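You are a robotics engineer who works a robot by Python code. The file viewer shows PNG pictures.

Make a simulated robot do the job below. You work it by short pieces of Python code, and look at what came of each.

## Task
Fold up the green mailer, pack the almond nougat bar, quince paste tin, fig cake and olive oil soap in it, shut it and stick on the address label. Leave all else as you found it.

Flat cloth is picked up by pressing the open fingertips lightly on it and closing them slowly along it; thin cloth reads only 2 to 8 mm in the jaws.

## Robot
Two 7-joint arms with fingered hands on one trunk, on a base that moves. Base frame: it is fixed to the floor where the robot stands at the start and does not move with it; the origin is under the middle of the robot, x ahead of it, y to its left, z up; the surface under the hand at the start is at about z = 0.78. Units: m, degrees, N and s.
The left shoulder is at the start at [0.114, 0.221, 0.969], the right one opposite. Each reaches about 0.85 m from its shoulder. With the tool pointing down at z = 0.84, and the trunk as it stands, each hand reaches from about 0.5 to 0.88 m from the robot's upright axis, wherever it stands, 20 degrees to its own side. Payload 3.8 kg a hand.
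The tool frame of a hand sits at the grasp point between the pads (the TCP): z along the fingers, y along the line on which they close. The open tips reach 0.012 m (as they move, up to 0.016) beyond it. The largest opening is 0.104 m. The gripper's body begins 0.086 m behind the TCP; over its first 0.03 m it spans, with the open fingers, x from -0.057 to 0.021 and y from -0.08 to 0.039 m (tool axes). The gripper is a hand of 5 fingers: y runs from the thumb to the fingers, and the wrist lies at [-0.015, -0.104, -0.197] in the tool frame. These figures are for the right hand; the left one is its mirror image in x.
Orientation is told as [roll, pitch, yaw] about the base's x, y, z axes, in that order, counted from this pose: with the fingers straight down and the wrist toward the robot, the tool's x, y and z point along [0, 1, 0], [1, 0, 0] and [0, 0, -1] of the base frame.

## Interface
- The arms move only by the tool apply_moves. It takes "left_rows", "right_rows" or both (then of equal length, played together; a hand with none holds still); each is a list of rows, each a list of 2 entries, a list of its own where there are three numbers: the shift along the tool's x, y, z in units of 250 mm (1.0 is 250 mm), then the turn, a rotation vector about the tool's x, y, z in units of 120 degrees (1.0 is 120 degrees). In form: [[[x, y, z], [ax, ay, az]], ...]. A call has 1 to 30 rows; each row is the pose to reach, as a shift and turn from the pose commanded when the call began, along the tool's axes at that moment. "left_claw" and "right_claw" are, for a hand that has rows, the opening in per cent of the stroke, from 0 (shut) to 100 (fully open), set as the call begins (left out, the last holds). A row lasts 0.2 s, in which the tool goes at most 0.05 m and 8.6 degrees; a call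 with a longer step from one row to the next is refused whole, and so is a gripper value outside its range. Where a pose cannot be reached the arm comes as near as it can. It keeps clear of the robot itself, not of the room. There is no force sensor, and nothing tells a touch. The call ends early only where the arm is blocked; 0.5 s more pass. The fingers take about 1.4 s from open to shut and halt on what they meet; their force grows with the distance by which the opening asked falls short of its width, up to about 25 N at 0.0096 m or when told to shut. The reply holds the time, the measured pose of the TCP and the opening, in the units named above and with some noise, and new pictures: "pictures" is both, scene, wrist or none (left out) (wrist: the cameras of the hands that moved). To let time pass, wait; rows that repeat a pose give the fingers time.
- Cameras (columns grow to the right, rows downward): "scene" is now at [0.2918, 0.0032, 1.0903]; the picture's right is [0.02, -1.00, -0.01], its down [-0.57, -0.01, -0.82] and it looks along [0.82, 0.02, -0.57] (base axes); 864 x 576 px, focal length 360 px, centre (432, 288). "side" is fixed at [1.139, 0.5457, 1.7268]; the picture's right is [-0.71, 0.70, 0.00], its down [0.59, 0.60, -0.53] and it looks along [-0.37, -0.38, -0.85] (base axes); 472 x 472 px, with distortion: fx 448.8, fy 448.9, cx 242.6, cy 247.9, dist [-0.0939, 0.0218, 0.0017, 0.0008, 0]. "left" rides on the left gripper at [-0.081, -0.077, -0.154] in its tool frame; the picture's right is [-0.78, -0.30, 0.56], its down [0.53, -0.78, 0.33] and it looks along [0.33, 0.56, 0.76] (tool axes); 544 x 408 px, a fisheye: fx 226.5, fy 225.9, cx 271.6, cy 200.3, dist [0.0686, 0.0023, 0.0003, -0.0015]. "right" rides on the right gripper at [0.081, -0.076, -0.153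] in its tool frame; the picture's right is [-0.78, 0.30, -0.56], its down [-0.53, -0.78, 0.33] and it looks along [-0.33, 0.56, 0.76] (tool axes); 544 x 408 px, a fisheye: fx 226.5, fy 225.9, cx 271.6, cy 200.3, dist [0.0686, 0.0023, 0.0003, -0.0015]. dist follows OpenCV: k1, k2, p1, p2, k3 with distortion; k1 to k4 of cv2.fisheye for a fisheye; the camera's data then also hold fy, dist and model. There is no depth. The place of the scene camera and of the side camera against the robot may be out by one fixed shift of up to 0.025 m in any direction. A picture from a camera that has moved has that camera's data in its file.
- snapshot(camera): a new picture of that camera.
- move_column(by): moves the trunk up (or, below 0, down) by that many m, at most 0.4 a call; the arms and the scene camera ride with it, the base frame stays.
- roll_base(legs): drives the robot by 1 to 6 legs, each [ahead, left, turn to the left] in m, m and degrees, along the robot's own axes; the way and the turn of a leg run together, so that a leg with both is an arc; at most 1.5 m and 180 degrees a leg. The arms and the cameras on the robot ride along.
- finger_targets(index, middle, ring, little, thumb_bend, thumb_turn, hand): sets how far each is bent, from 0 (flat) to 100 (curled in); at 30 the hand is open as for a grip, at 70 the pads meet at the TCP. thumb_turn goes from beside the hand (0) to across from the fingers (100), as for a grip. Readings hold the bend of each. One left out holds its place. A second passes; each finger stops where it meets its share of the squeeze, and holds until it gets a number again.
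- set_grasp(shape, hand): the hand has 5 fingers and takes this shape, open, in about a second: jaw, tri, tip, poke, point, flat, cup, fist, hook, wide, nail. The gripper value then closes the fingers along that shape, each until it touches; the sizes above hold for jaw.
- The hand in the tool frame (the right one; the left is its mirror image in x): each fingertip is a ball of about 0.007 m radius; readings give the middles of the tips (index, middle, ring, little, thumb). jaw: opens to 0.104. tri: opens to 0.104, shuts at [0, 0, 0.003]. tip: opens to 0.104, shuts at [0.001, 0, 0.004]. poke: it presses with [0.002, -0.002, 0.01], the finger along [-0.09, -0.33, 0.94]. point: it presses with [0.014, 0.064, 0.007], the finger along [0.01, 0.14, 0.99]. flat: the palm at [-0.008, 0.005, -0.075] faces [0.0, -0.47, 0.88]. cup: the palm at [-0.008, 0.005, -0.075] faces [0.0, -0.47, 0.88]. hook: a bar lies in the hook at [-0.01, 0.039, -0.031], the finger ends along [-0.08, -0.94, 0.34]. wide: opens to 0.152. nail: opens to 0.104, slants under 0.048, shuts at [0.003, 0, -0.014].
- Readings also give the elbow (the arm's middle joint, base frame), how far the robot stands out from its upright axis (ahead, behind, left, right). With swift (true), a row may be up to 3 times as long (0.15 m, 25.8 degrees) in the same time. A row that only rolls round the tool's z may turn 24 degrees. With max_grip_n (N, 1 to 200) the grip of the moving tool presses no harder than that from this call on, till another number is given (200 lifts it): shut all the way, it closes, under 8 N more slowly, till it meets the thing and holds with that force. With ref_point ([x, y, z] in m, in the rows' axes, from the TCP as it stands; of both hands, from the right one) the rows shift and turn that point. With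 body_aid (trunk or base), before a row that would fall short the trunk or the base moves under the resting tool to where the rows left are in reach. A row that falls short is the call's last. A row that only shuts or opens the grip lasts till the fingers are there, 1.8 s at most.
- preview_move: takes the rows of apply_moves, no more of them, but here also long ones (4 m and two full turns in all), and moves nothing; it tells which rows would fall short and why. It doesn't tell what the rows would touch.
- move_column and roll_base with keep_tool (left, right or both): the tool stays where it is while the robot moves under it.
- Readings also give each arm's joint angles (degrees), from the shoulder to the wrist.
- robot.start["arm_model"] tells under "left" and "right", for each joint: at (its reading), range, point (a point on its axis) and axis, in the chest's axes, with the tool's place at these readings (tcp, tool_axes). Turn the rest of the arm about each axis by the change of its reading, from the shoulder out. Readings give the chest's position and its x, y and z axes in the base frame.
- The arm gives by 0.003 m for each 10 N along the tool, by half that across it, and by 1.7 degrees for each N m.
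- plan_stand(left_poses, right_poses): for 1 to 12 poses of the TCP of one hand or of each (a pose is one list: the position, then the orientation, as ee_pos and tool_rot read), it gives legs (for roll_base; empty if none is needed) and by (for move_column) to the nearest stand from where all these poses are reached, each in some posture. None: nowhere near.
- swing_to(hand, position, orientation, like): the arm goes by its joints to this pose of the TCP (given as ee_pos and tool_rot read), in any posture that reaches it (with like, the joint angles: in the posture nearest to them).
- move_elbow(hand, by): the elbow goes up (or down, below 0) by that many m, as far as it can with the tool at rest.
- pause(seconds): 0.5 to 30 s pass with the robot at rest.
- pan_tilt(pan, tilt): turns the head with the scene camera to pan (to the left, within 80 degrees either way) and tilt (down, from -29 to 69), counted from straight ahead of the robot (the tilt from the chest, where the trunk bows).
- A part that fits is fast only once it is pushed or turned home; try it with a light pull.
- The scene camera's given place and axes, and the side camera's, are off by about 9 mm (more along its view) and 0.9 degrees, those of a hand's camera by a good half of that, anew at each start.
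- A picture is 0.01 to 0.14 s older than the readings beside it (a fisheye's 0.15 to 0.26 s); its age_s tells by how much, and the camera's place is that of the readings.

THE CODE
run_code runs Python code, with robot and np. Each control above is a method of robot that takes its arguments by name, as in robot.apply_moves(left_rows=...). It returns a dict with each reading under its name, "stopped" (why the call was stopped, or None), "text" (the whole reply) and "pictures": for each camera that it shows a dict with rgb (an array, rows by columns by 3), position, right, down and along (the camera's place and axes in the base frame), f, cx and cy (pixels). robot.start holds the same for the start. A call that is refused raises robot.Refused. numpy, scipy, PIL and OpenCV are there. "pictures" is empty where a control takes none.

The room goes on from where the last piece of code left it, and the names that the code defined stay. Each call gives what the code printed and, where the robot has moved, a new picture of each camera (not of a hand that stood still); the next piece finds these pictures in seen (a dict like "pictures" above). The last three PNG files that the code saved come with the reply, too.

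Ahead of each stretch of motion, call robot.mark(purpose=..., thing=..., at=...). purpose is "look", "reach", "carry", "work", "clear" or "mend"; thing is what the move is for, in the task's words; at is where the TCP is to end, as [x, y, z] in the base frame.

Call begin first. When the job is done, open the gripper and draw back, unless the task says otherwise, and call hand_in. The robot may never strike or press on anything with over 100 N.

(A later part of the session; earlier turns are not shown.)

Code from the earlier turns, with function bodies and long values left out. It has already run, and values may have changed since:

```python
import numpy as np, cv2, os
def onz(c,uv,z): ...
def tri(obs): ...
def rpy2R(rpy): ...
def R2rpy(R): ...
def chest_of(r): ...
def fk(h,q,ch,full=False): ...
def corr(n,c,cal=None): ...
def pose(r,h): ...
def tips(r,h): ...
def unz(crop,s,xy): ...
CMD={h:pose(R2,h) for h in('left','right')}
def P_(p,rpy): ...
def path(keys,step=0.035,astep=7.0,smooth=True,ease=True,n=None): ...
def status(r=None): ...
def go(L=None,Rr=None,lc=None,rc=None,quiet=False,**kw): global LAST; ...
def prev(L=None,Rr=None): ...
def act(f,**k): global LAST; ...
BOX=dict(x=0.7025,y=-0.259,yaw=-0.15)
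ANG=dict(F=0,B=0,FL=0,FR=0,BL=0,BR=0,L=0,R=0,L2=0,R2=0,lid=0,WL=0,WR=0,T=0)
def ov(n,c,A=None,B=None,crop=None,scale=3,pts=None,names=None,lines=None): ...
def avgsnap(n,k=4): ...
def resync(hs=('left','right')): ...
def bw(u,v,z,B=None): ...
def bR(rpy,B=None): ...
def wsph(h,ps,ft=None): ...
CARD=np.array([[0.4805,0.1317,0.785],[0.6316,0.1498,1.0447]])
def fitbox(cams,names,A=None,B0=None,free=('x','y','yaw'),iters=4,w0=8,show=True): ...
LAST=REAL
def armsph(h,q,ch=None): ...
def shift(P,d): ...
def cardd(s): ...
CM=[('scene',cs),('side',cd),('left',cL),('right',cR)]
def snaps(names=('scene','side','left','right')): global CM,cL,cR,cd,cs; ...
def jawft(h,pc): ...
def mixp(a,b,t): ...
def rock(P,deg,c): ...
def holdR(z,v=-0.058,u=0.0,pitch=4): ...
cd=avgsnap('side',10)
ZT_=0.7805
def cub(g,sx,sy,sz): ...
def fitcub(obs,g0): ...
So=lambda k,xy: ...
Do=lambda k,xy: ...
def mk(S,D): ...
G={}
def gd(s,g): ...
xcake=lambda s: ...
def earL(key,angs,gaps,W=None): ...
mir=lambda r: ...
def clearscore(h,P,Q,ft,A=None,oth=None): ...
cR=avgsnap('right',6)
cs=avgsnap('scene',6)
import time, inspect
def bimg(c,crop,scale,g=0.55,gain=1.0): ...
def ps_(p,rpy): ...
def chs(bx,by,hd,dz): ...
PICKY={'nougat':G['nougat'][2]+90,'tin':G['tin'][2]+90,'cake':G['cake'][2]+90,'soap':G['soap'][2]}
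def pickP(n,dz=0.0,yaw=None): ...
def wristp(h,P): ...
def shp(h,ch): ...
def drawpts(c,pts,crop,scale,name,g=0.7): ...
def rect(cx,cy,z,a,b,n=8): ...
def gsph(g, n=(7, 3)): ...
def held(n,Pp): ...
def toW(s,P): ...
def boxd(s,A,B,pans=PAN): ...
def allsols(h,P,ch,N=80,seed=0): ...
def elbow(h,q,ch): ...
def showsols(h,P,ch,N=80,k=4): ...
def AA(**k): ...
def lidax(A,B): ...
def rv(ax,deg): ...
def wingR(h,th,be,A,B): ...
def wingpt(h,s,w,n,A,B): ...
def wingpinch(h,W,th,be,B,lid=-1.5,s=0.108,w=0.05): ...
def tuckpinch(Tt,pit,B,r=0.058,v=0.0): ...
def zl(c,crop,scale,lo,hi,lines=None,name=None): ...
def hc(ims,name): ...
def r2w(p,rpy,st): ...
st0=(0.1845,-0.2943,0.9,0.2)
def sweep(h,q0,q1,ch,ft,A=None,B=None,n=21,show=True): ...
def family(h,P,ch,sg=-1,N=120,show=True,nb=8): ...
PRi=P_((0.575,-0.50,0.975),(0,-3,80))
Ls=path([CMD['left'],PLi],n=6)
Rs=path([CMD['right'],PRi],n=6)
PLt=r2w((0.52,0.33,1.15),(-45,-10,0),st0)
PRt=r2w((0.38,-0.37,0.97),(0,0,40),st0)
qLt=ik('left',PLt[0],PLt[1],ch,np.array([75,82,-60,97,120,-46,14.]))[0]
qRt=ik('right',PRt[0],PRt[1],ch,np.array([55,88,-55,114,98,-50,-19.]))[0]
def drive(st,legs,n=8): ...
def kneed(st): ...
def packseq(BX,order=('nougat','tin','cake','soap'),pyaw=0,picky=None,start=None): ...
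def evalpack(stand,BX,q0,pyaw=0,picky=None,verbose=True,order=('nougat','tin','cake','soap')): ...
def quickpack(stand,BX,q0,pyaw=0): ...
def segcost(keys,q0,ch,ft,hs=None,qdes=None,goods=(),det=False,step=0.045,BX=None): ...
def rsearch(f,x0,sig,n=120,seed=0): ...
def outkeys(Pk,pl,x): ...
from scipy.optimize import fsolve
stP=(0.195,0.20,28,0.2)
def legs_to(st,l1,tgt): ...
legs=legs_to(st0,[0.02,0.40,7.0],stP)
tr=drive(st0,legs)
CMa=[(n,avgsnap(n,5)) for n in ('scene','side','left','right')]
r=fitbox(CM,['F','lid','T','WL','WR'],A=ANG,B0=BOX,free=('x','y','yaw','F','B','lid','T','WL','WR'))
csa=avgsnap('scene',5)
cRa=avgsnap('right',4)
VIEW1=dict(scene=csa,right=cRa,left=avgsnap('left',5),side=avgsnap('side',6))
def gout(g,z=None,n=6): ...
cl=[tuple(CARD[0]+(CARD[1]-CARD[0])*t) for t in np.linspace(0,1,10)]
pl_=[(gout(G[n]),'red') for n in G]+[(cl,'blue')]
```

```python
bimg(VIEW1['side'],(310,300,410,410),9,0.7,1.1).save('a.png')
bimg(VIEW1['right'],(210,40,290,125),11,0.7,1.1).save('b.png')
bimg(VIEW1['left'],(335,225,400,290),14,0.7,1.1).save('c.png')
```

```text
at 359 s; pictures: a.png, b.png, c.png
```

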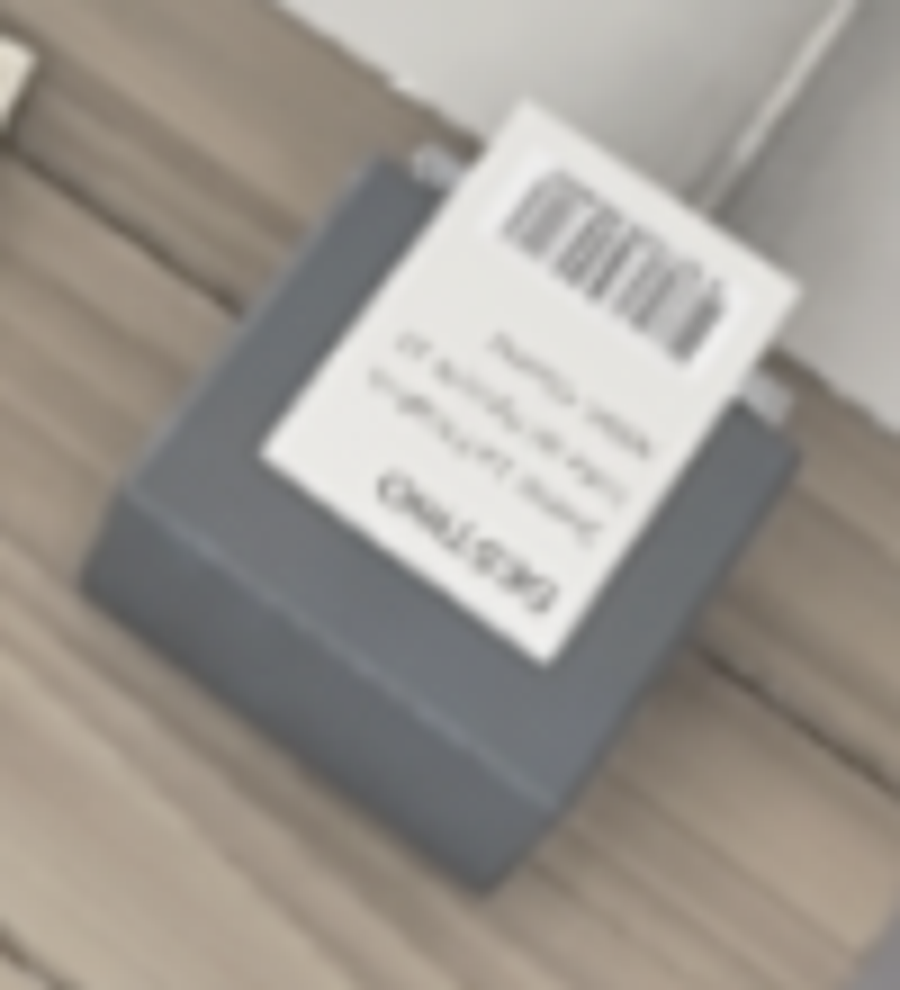

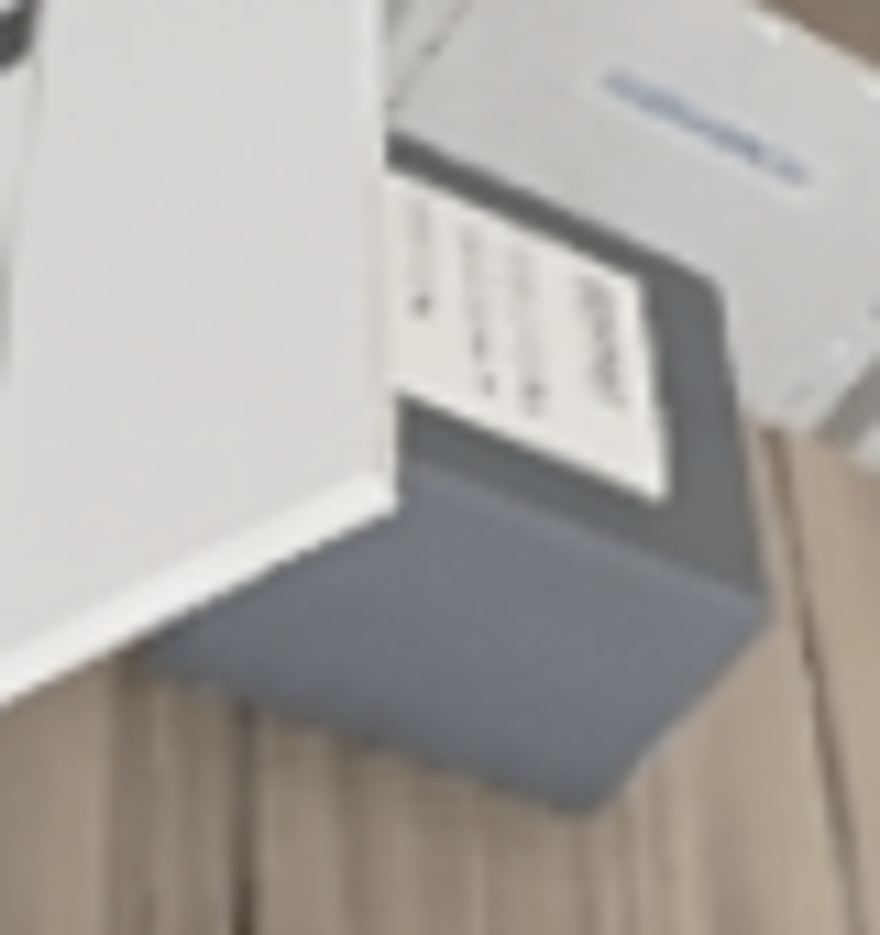

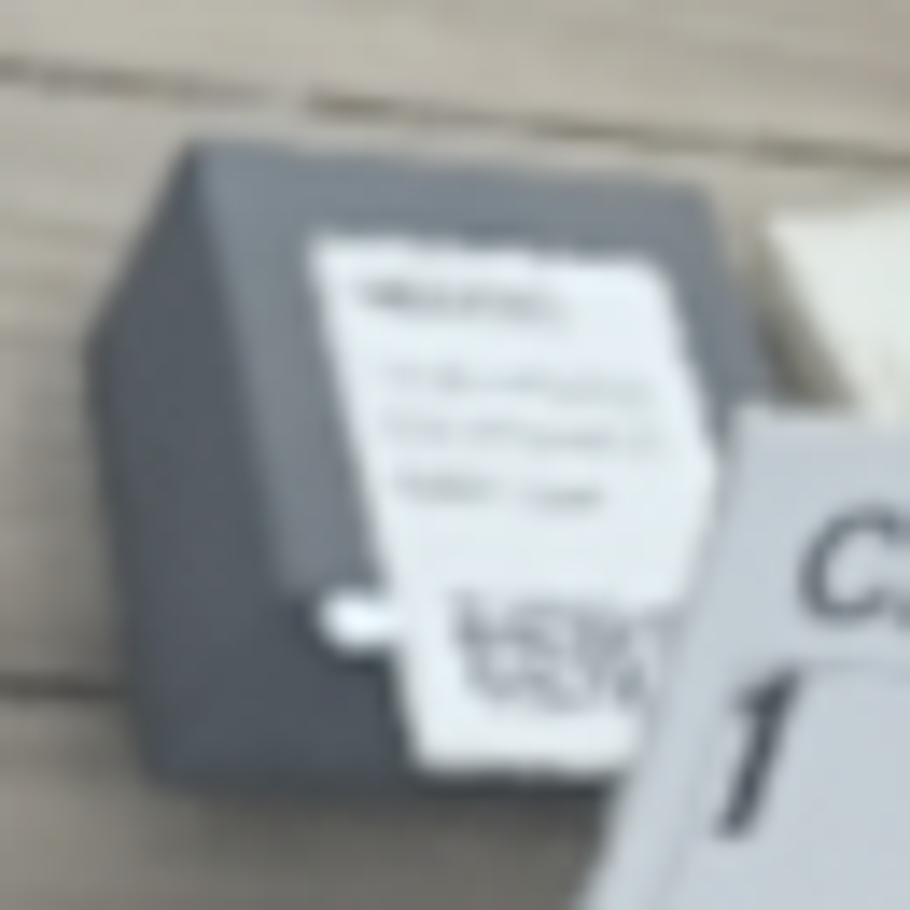

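```python
cS_=corr('side',VIEW1['side']); cR_=corr('right',VIEW1['right']); cL_=corr('left',VIEW1['left'])
S_=lambda x,y:(cS_,unz((310,300,410,410),9,(x,y))); R__=lambda x,y:(cR_,unz((210,40,290,125),11,(x,y))); L__=lambda x,y:(cL_,unz((335,225,400,290),14,(x,y)))
pts={'lab far-right':[S_(260,455),R__(668,500),L__(665,262)],
 'lab far-left':[S_(547,665),R__(640,280),L__(308,237)],
 'lab near-left':[S_(803,290),L__(415,770)],
 'top far-right':[S_(122,492),R__(770,605),L__(708,188)],
 'top far-left':[S_(557,808),R__(718,280),L__(192,143)],
 'top near-left':[S_(803,455),L__(280,590)],
 'bot far-right':[S_(78,585),R__(595,818)],
 'bot far-left':[S_(482,897),L__(85,350)]}
LP={}
for k,o in pts.items():
    r_=tri(o); LP[k]=r_[0] if isinstance(r_,tuple) else r_; print(k,r_)
zl_=np.mean([LP['lab far-right'][2],LP['lab far-left'][2],LP['lab near-left'][2]])
print(onz(*S_(527,95),zl_), onz(*S_(372,150),zl_-0.002), onz(*S_(425,160),zl_-0.003), onz(*S_(775,400),zl_-0.003))
```

```text
lab far-right (array([0.7799, 0.4558, 0.858 ]), [array([-0.2, -0.1]), array([-0.2, -0.1]), array([-0.1, -0.2])])
lab far-left (array([0.7719, 0.5328, 0.8571]), [array([-0. ,  0.6]), array([-0.7, -0.1]), array([ 0.4, -0.4])])
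lab near-left (array([0.6558, 0.5201, 0.8532]), [array([0.2, 0.4]), array([0.4, 0.1])])
top far-right (array([0.8064, 0.4399, 0.8554]), [array([ 0.4, -0.4]), array([-0.4,  0.5]), array([-0.2, -0.6])])
top far-left (array([0.7942, 0.5544, 0.8546]), [array([0.2, 0.7]), array([-0.9, -0. ]), array([ 0.5, -0.6])])
top near-left (array([0.6889, 0.5439, 0.8537]), [array([0.2, 0.3]), array([0.3, 0.1])])
bot far-right (array([0.8079, 0.4384, 0.7861]), [array([-0.6,  0.1]), array([-0.3, -0.4])])
bot far-left (array([0.7937, 0.5541, 0.7814]), [array([-0., -0.]), array([-0., -0.])])
[0.6642 0.4431 0.8561] [0.701  0.4259 0.8541] [0.6935 0.4362 0.8531] [0.6822 0.5307 0.8531]
at 359 s; pictures: none, as the robot has not moved
```

```python
G['disp']=np.array([0.7475,0.491,6.2,0.108,0.117,0.075])
print(LAST['right_fingertips'],LAST['left_fingertips'])
ch=chest_of(LAST); qR=np.array(LAST['right_joint angles'])
def pickP(n,dz=0.0,yaw=None):
    g=G[n]; y=PICKY[n] if yaw is None else yaw
    return P_((g[0],g[1],ZT_+0.0145+dz),(0,0,y))
Pk=pickP('nougat'); ft=jawft('right',68)
def inkeys(P0,Pk,x):
    return [P0,P_(x[:3],x[3:6]),(Pk[0]+np.array([x[6],x[7],0.04]),Pk[1]),Pk]
f=lambda x: segcost(inkeys(CMD['right'],Pk,x),qR,ch,ft,None,None,('tin','soap','cake','disp'))[0]+2000*(x[6]**2+x[7]**2)
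x,fx=rsearch(f,[0.765,0.22,0.90,0,0,92,0,0],[0.02,0.03,0.02,8,8,10,0.003,0.003],100)
print(x.round(3),fx); K=inkeys(CMD['right'],Pk,x); segcost(K,qR,ch,ft,None,None,('tin','soap','cake','disp'),True)
Rs=path(K,step=0.035); print(len(Rs)); prev(None,Rs)
print([round(gd(wsph('right',P,ft),G['nougat']).min(),4) for P in Rs[-6:]])
```

```text
[[0.0055, 0.0424, 0.0042], [-0.0113, 0.0416, 0.0043], [-0.0272, 0.0436, 0.0007], [-0.0432, 0.0445, -0.0137], [-0.0006, -0.0434, 0.0026]] [[-0.0059, 0.0305, 0.0048], [0.0111, 0.0307, 0.0042], [0.0278, 0.0308, -0.0004], [0.042, 0.033, -0.012], [-0.0006, -0.031, 0.0032]]
[  0.804   0.213   0.851  13.021 -10.123  79.768   0.002   0.   ] 2.872613712085145
n11 len 0.34 err 0.000 jm 44 q2max 101 q6min 42 dq 11 tot 256 card 0.081 arm 0.039 box 0.088 WL goods 0.031 [ 64  33 -69  54 104 -62 -73] [0.6  0.03 1.08]
14
every row is in reach
right fingertips at the last pose, as now bent (base frame): [[0.775, 0.374, 0.791], [0.791, 0.379, 0.791], [0.806, 0.384, 0.794], [0.821, 0.391, 0.808], [0.805, 0.294, 0.792]]
[np.float64(0.0428), np.float64(0.0396), np.float64(0.0359), np.float64(0.033), np.float64(0.0201), np.float64(0.0072)]
at 359 s; pictures: scene, side
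```

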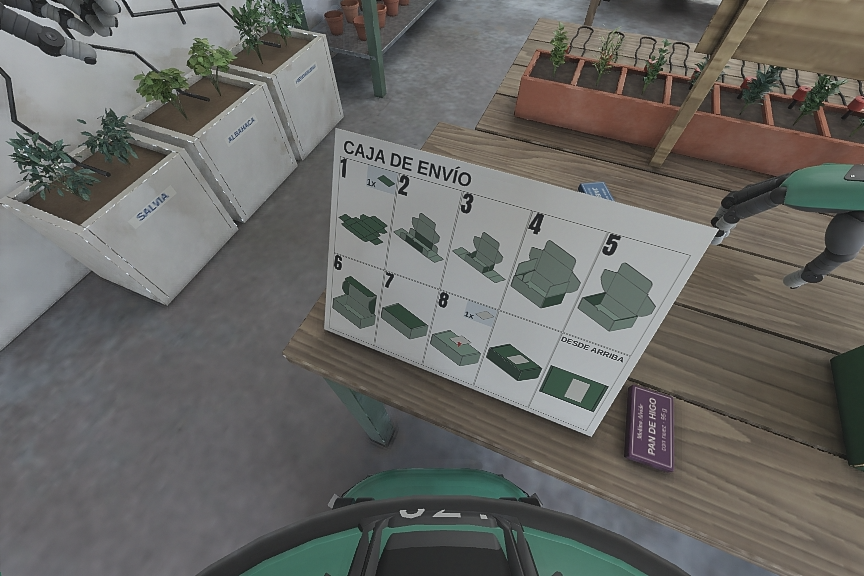

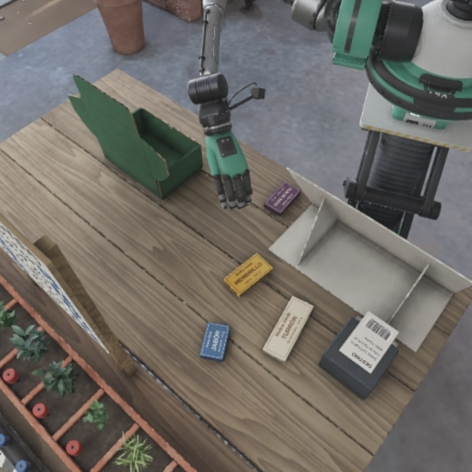

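```python
Pk=pickP('nougat',-0.0012)
K=inkeys(CMD['right'],Pk,[0.785,0.215,0.875,0,0,86,0.001,0]); segcost(K,qR,ch,ft,None,None,('tin','soap','cake','disp'),True)
Rs=path(K[:3],step=0.035); print(len(Rs))
robot.mark(purpose='reach',thing='almond nougat bar',at=Pk[0].tolist())
go(None,Rs)
snaps(); VIEW2=avgsnap('right',4)
pl_=[(gout(G[n]),'red') for n in G]+[(cl,'blue')]
drawpts(corr('right',VIEW2),pl_,(120,20,400,340),3.4,'a.png',0.9)
print(cardd(armsph('right',np.array(LAST['right_joint angles']))).min())
```

```text
n12 len 0.34 err 0.000 jm 44 q2max 103 q6min 43 dq 9 tot 257 card 0.039 arm 0.036 box 0.132 WL goods 0.031 [ 61  32 -61  53  98 -65 -73] [0.59 0.03 1.06]
11
NOTE ["right joints allow a turn about the tool's z of: [190.0, -30.0]"]
left [0.491  0.751  1.1488] [-44.9, -9.8, 28.7] err mm [ 1.  -1.3 -1.1] 0.2deg w 0.0471 jaw q [108.  90. -93. 101. 128. -45.  11.]
right [0.7951 0.3349 0.8345] [0.2, 0.0, 106.7] err mm [ 1.9 -0.6  0.7] 0.2deg w 0.0683 jaw q [ 64.  34. -61.  58.  98. -68. -68.]
t 361.3 stopped None
0.045602389319074205
at 361 s; pictures: scene, right, side, a.png
```

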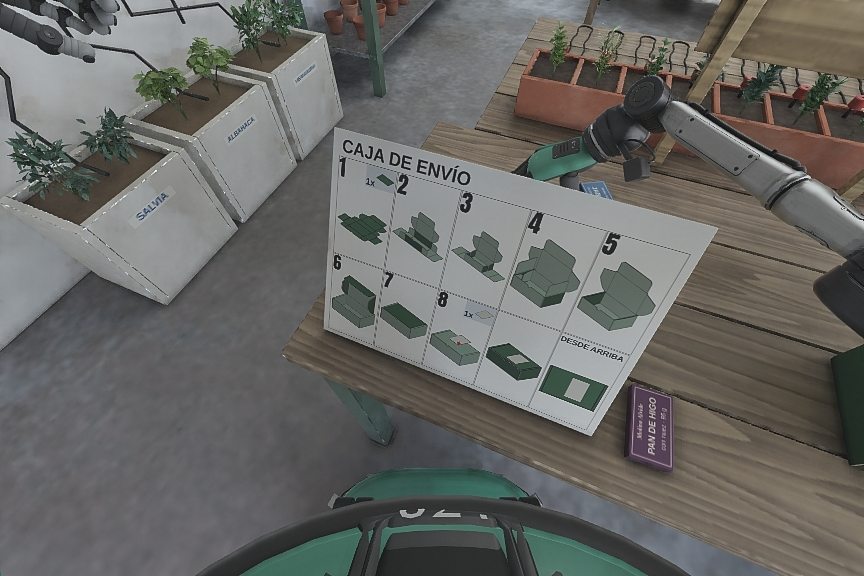

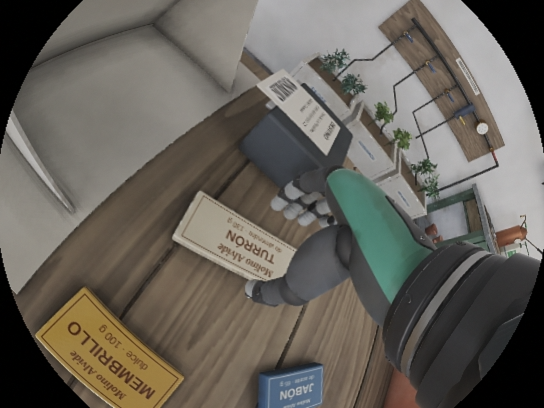

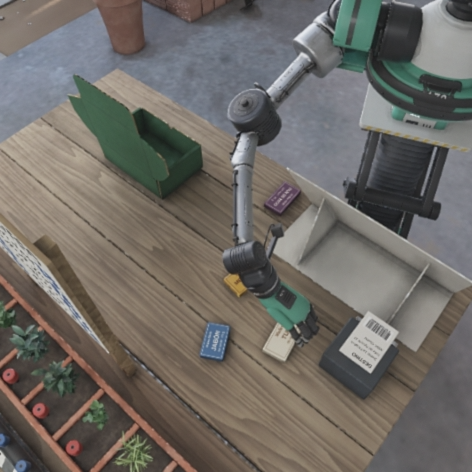

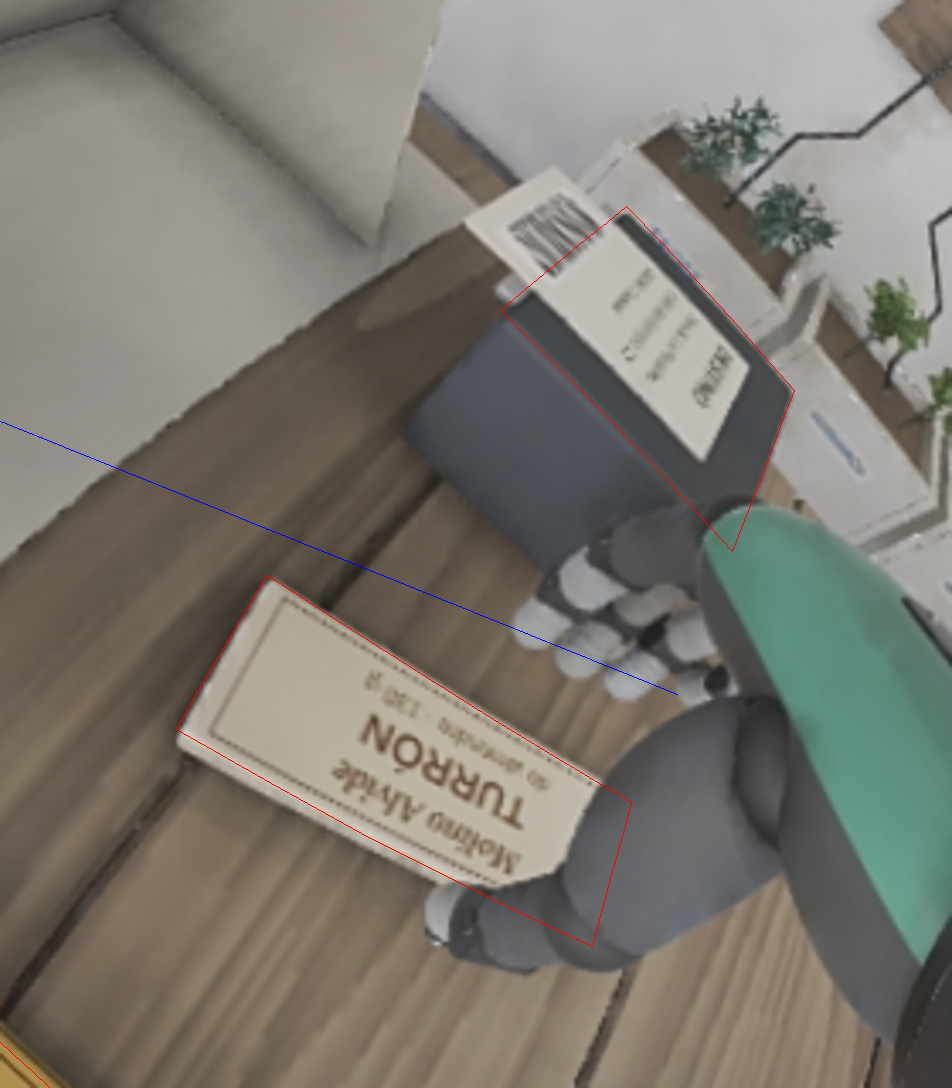

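```python
go(None,path([CMD['right'],Pk],n=3),quiet=True)
go(None,[Pk],rc=0,max_grip_n=16)
print(tips(LAST,'right').round(4))
qR=np.array(LAST['right_joint angles']); ch=chest_of(LAST)
hs=held('nougat',pose(LAST,'right')); ft=np.array(LAST['right_fingertips'])
zgrip=pose(LAST,'right')[0][2]-ZT_
pl=(bw(-0.004,0,0.0015+zgrip+0.0005),bR([0,0,0]))
def outkeys(Pk,pl,x):
    hv=(Pk[0]+np.array([x[6],x[7],0.045]),Pk[1]); via=P_(x[:3],x[3:6])
    ov_=(bw(-0.012,0.012,0.128),pl[1])
    return [Pk,hv,via,ov_,pl]
f=lambda x: segcost(outkeys(Pk,pl,x),qR,ch,ft,hs,None,('tin','soap','cake','disp'))[0]+0.004*(x[3]**2+x[4]**2)
x,fx=rsearch(f,[0.70,-0.04,0.915,0,0,50,0.003,-0.02],[0.02,0.04,0.02,5,5,12,0.01,0.01],120)
print(x.round(3),fx); K=outkeys(Pk,pl,x); segcost(K,qR,ch,ft,hs,None,('tin','soap','cake','disp'),True,step=0.03)
```

```text
NOTE ["right joints allow a turn about the tool's z of: [180.0, -20.0]"]
NOTE ["right joints allow a turn about the tool's z of: [180.0, -20.0]"]
left [0.4876 0.7487 1.1519] [-44.8, -10.1, 28.7] err mm [-2.4 -3.6  2. ] 0.1deg w 0.0471 jaw q [108.  90. -93. 101. 128. -45.  11.]
right [0.7959 0.3311 0.8058] [-0.3, 1.3, 106.3] err mm [ 3.7 -4.4 12. ] 1.4deg w 0.0 jaw q [ 62.  32. -61.  54.  96. -66. -71.]
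t 366.4 stopped None
[[0.7899 0.3322 0.8017]
 [0.8054 0.3375 0.8018]
 [0.8216 0.3424 0.8057]
 [0.8352 0.3491 0.8171]
 [0.8038 0.304  0.8007]]
[ 0.681 -0.04   0.914  1.197  3.662 50.845  0.003 -0.042] 6.503735938006772
n30 len 0.75 err 0.000 jm 16 q2max 131 q6min 12 dq 9 tot 513 card 0.037 arm 0.043 box 0.016 WL goods 0.042 [  72  119 -115   91  145  -12  -51] [ 0.36 -0.25  1.23]
at 366 s; pictures: scene, right, side
```

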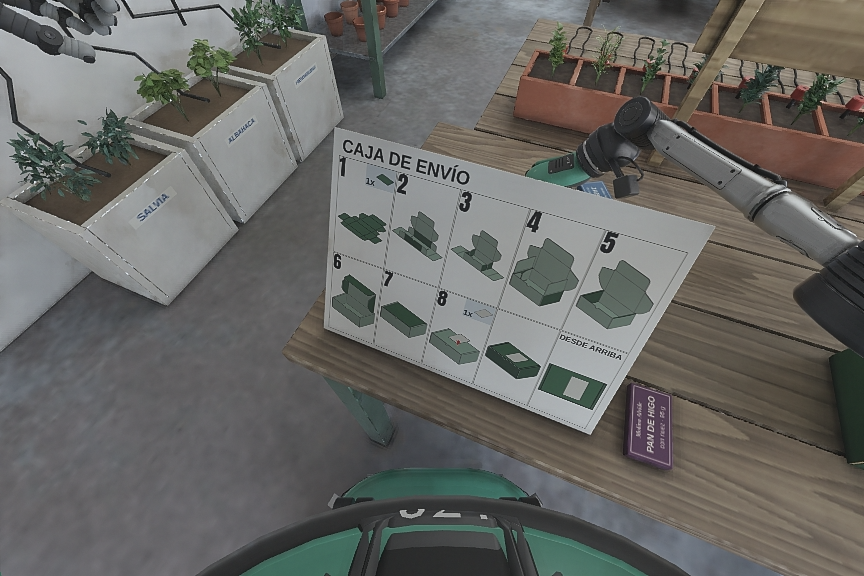

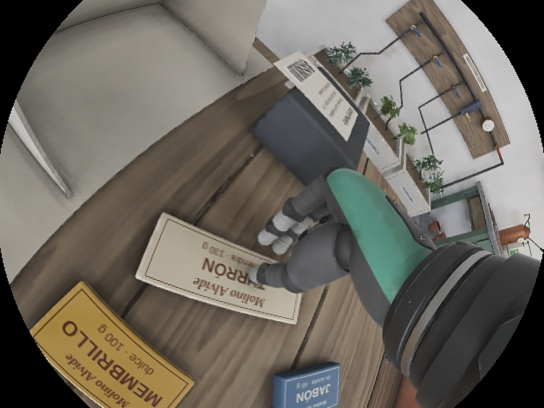

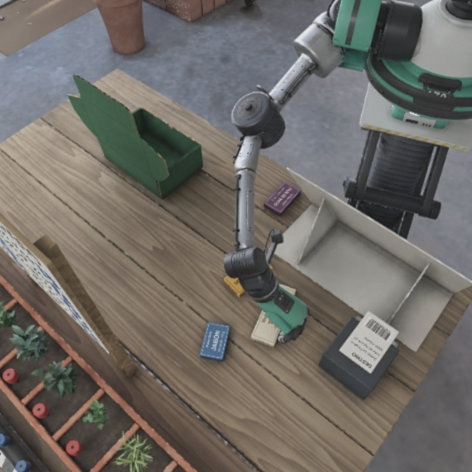

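```python
snaps(); cRa=avgsnap('right',4)
drawpts(corr('right',cRa),[(gout(G[n]),'red') for n in G],(120,190,330,340),5,'a.png',0.9)
bimg(cd,(235,270,330,360),9,0.8,1.0).save('b.png')
print(LAST['right_bend'])
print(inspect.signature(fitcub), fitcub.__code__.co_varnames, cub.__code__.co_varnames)
```

```text
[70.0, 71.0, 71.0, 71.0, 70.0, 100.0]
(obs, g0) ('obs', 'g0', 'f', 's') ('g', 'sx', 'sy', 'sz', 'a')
at 366 s; pictures: a.png, b.png
```

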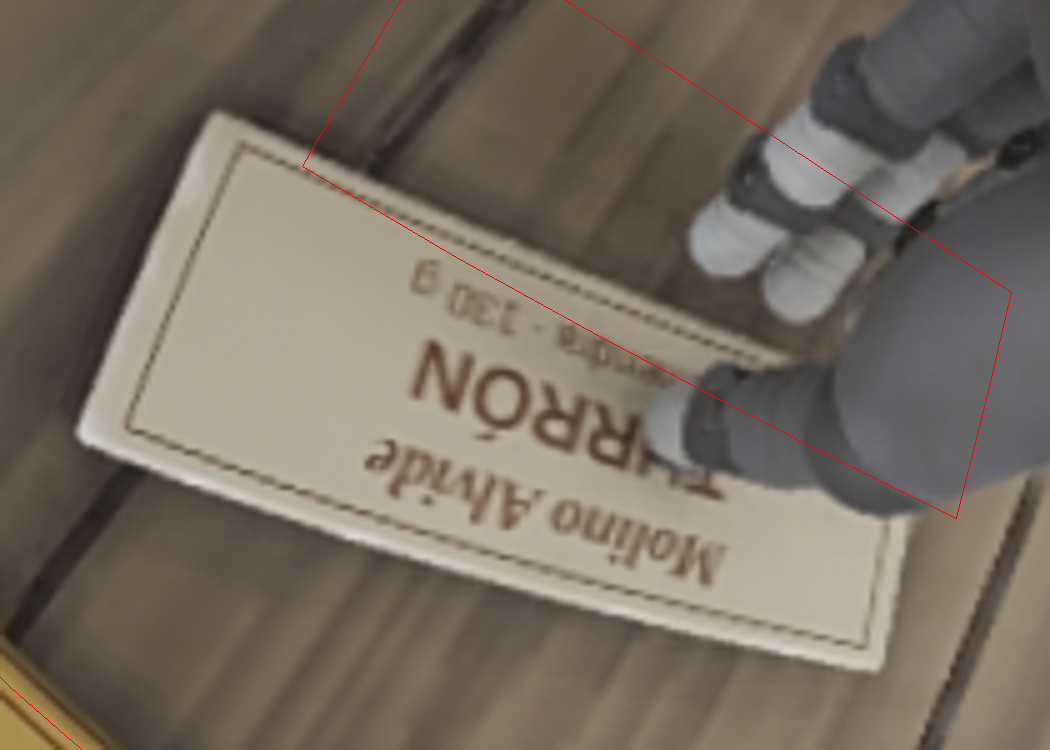

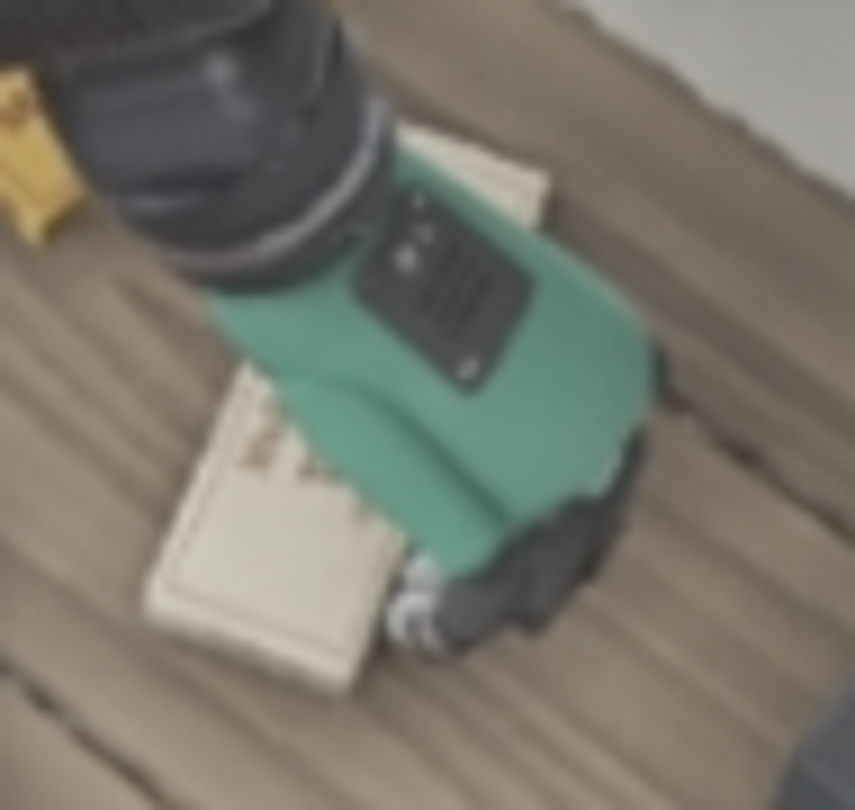

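```python
c_=corr('right',cRa); cr=(120,190,330,340)
p1,p2,p3=[onz(c_,unz(cr,5,xy),ZT_+0.0135) for xy in [(215,110),(77,432),(885,668)]]
cs2=corr('side',cd); s1,s2,s3=[onz(cs2,unz((235,270,330,360),9,xy),ZT_+0.0135) for xy in [(148,598),(350,672),(550,178)]]
print(p1,p2,p3,np.linalg.norm(p1-p2),np.linalg.norm(p3-p2)); print(s1,s2,s3)
ctr=(p1+p3)/2; yw=np.degrees(np.arctan2(*(p3-p2)[1::-1])); print(ctr,yw,(s1+s3)/2,np.degrees(np.arctan2(*(s2-s3)[1::-1])))
G['nougat'][:3]=[ctr[0],ctr[1],yw]; PICKY['nougat']=yw+90
drawpts(c_,[(gout(G[n]),'red') for n in G],cr,5,'a.png',0.9)
def pickP(n,dz=0.0,yaw=None,pit=-1.2):
    g=G[n]; y=PICKY[n] if yaw is None else yaw
    return P_((g[0],g[1],ZT_+0.0098+dz),(0,pit,y))
Pk=pickP('nougat'); ft=np.array([[0.0055, 0.0424, 0.0042], [-0.0113, 0.0416, 0.0043], [-0.0272, 0.0436, 0.0007], [-0.0432, 0.0445, -0.0137], [-0.0006, -0.0434, 0.0026]])
print((Pk[0]+ft@Pk[1].T).round(4), [ (m,round(gd(wsph('right',Pk,ft),G[m]).min(),3)) for m in G])
```

```text
[0.7136 0.2851 0.794 ] [0.7348 0.2358 0.794 ] [0.8733 0.2962 0.794 ] 0.053625822790630634 0.1511379734027117
[0.8679 0.2937 0.794 ] [0.8458 0.3414 0.794 ] [0.7113 0.2834 0.794 ]
[0.7935 0.2907 0.794 ] 23.566368185174447 [0.7896 0.2886 0.794 ] 23.34837952703371
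[[0.7714 0.3274 0.787 ]
 [0.7872 0.3334 0.7869]
 [0.801  0.3415 0.7905]
 [0.8154 0.3484 0.8049]
 [0.8113 0.2512 0.7868]] [('cake', np.float64(0.224)), ('tin', np.float64(0.042)), ('nougat', np.float64(0.006)), ('soap', np.float64(0.067)), ('disp', np.float64(0.078))]
at 366 s; pictures: a.png
```

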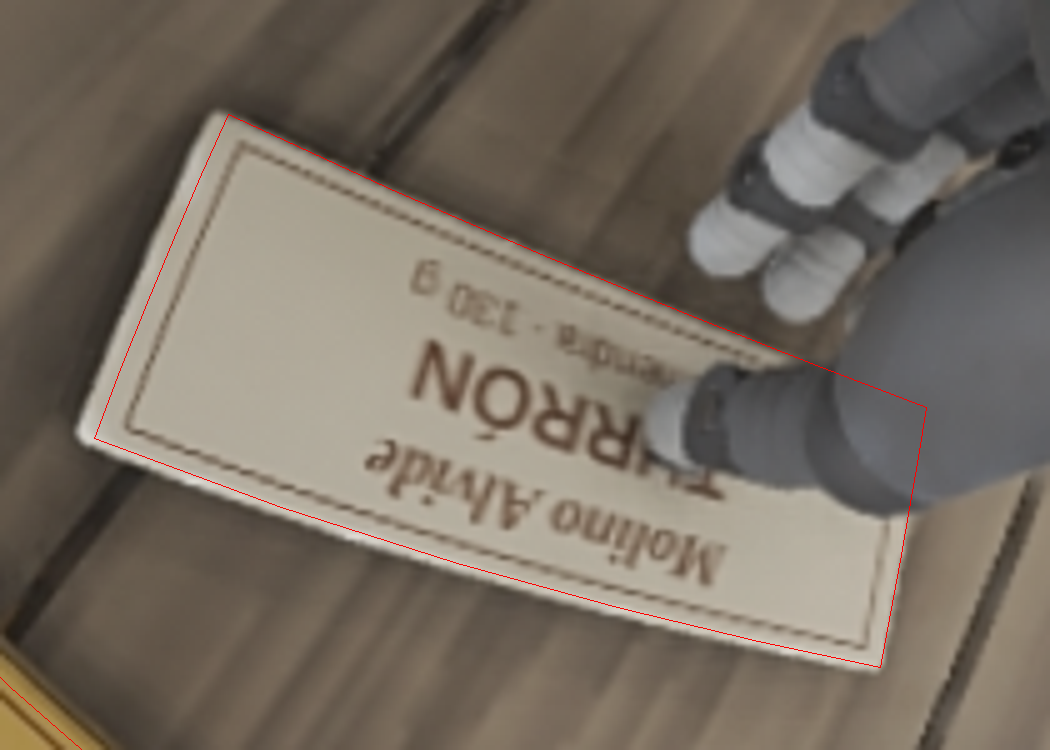

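```python
G['nougat'][:4]=[0.7918,0.2898,23.5,0.149]; PICKY['nougat']=113.5
Pk=pickP('nougat')
robot.mark(purpose='mend',thing='almond nougat bar',at=Pk[0].tolist())
P1=(np.array([0.7935,0.333,0.822]),CMD['right'][1])
go(None,path([CMD['right'],P1],n=2),quiet=True)
hv=shift(Pk,[0,0,0.03])
go(None,path([P1,shift(mixp(P1,hv,0.5),[0,0,0.005]),hv],n=5)+path([hv,Pk],n=3),rc=72,max_grip_n=200)
print(tips(LAST,'right').round(4))
```

```text
NOTE ["right joints allow a turn about the tool's z of: [190.0, -30.0]"]
NOTE ["right joints allow a turn about the tool's z of: [210.0, -20.0]"]
left [0.4909 0.7509 1.1503] [-44.8, -10.0, 28.7] err mm [ 0.9 -1.4  0.4] 0.1deg w 0.0471 jaw q [108.  90. -93. 101. 128. -45.  11.]
right [0.7922 0.2902 0.7926] [0.1, -1.1, 113.3] err mm [0.4 0.4 2.3] 0.2deg w 0.077 jaw q [ 59.  36. -60.  54. 101. -70. -83.]
t 369.8 stopped None
[[0.7694 0.3282 0.7901]
 [0.7846 0.336  0.7902]
 [0.7997 0.3422 0.7938]
 [0.8132 0.3492 0.8075]
 [0.8102 0.2481 0.7887]]
at 370 s; pictures: scene, right, side
```

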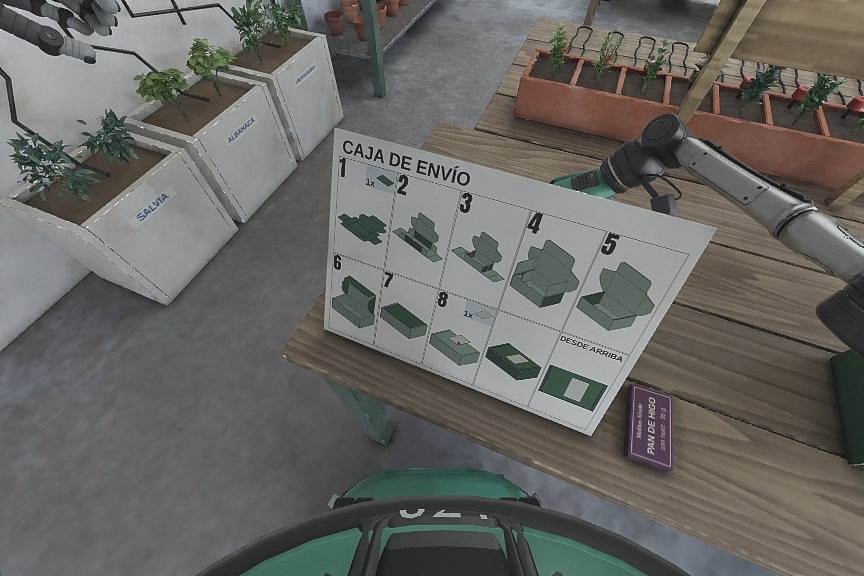

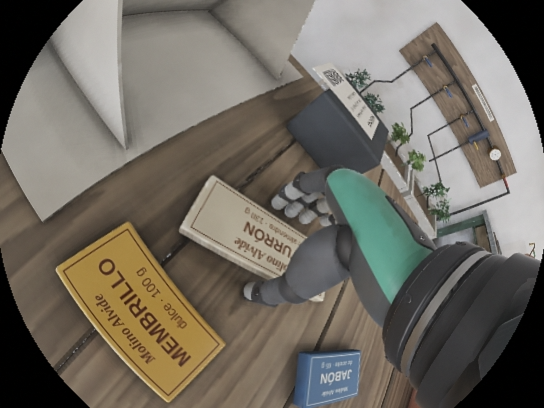

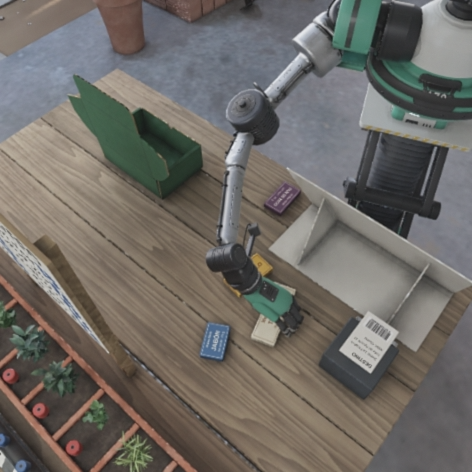

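```python
go(None,[Pk],rc=45)
print(tips(LAST,'right').round(4),LAST['right_fingertips'],LAST['right_bend'])
snaps(); drawpts(corr('right',cR),[(gout(G[n]),'red') for n in G],(160,150,360,330),5,'a.png',0.9)
```

```text
NOTE ["right joints allow a turn about the tool's z of: [210.0, -20.0]"]
left [0.4911 0.7509 1.1502] [-44.8, -10.0, 28.7] err mm [ 1.1 -1.4  0.3] 0.1deg w 0.0471 jaw q [108.  90. -93. 101. 128. -45.  11.]
right [0.7925 0.2907 0.7924] [-0.1, -0.9, 113.4] err mm [0.7 0.9 2.1] 0.3deg w 0.0473 jaw q [ 59.  36. -60.  54. 101. -70. -83.]
t 371.1 stopped None
[[0.775  0.3146 0.7889]
 [0.7908 0.3228 0.7887]
 [0.8054 0.3289 0.7934]
 [0.8201 0.3312 0.8045]
 [0.8058 0.2579 0.7886]] [[0.0066, 0.0288, 0.0039], [-0.0112, 0.0301, 0.0042], [-0.027, 0.03, -0.0005], [-0.0414, 0.0264, -0.0116], [0.0008, -0.0355, 0.0032]] [53.0, 53.0, 53.0, 57.0, 52.0, 100.0]
at 371 s; pictures: scene, right, side, a.png
```

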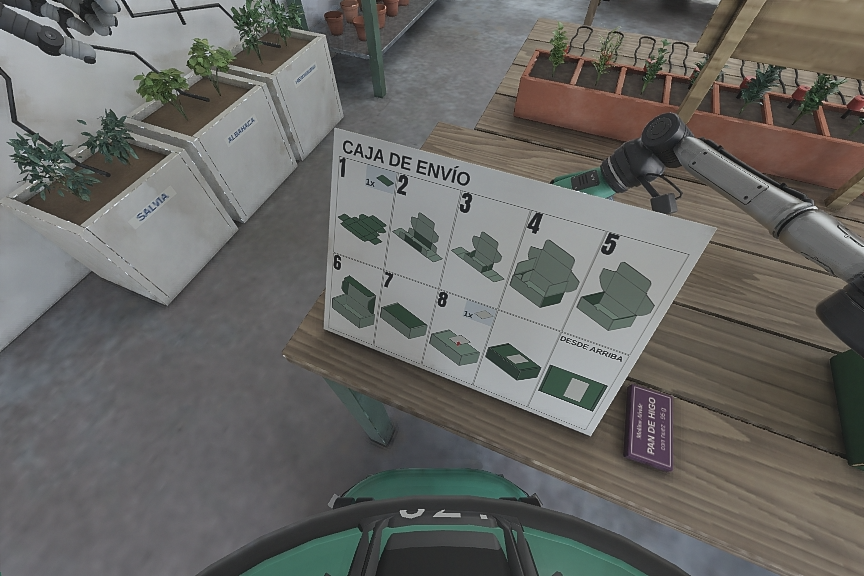

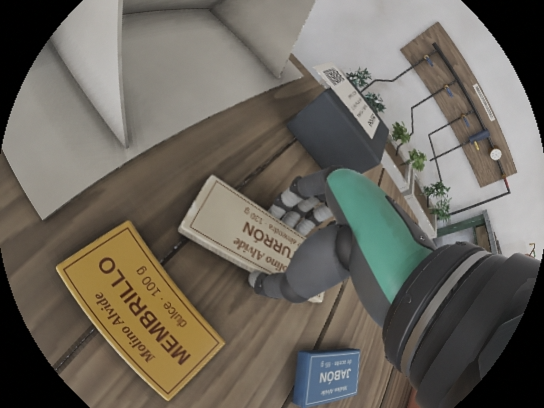

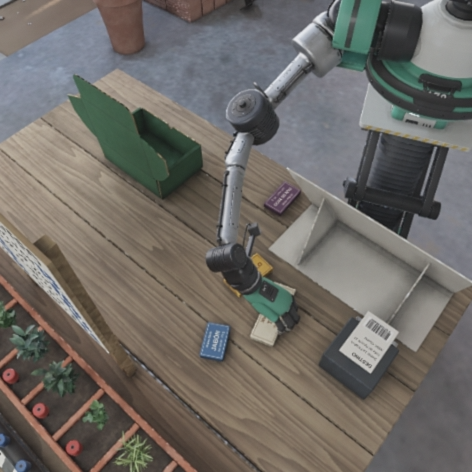

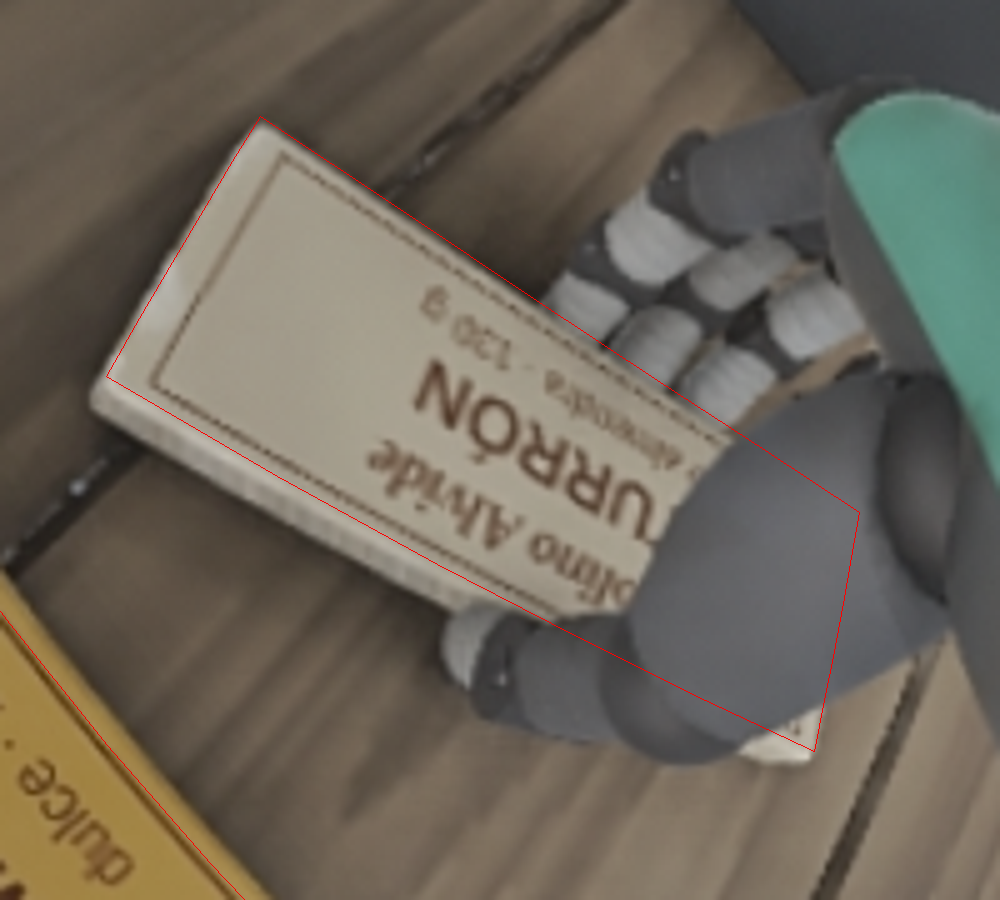

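```python
zgrip=pose(LAST,'right')[0][2]-ZT_
hs=held('nougat',pose(LAST,'right'))
hv=shift(Pk,[0.002,-0.012,0.045])
robot.mark(purpose='carry',thing='almond nougat bar',at=bw(-0.004,0,0.0015+zgrip).tolist())
go(None,[Pk]+path([Pk,shift(Pk,[0,0,0.012]),hv],n=4),rc=41)
print(LAST['right_fingertips'],LAST['right_bend'])
snaps()
def heldout(n,hs0,P):
    return [tuple(P[0]+P[1]@p) for p in hs0]
HO=(np.array(gout(G['nougat']))-np.array([0.7925,0.2907,0.7924]))@rpy2R((-0.1,-0.9,113.4))
drawpts(corr('right',cR),[(heldout('nougat',HO,pose(LAST,'right')),'red')],(160,150,360,330),5,'a.png',0.9)
```

```text
NOTE ["right joints allow a turn about the tool's z of: [230.0, -40.0]"]
left [0.4915 0.751  1.15  ] [-44.8, -9.9, 28.7] err mm [ 1.5 -1.3  0.1] 0.1deg w 0.0471 jaw q [108.  90. -94. 101. 128. -45.  11.]
right [0.7946 0.2781 0.835 ] [-0.1, -1.1, 113.3] err mm [ 0.8  0.3 -0.3] 0.2deg w 0.0473 jaw q [ 61.  41. -60.  61. 103. -73. -79.]
t 372.6 stopped None
[[0.0066, 0.0288, 0.0039], [-0.0107, 0.0289, 0.0041], [-0.0279, 0.0294, -0.0004], [-0.0421, 0.0254, -0.0123], [0.0011, -0.0348, 0.0033]] [53.0, 53.0, 53.0, 58.0, 51.0, 100.0]
at 373 s; pictures: scene, right, side, a.png
```

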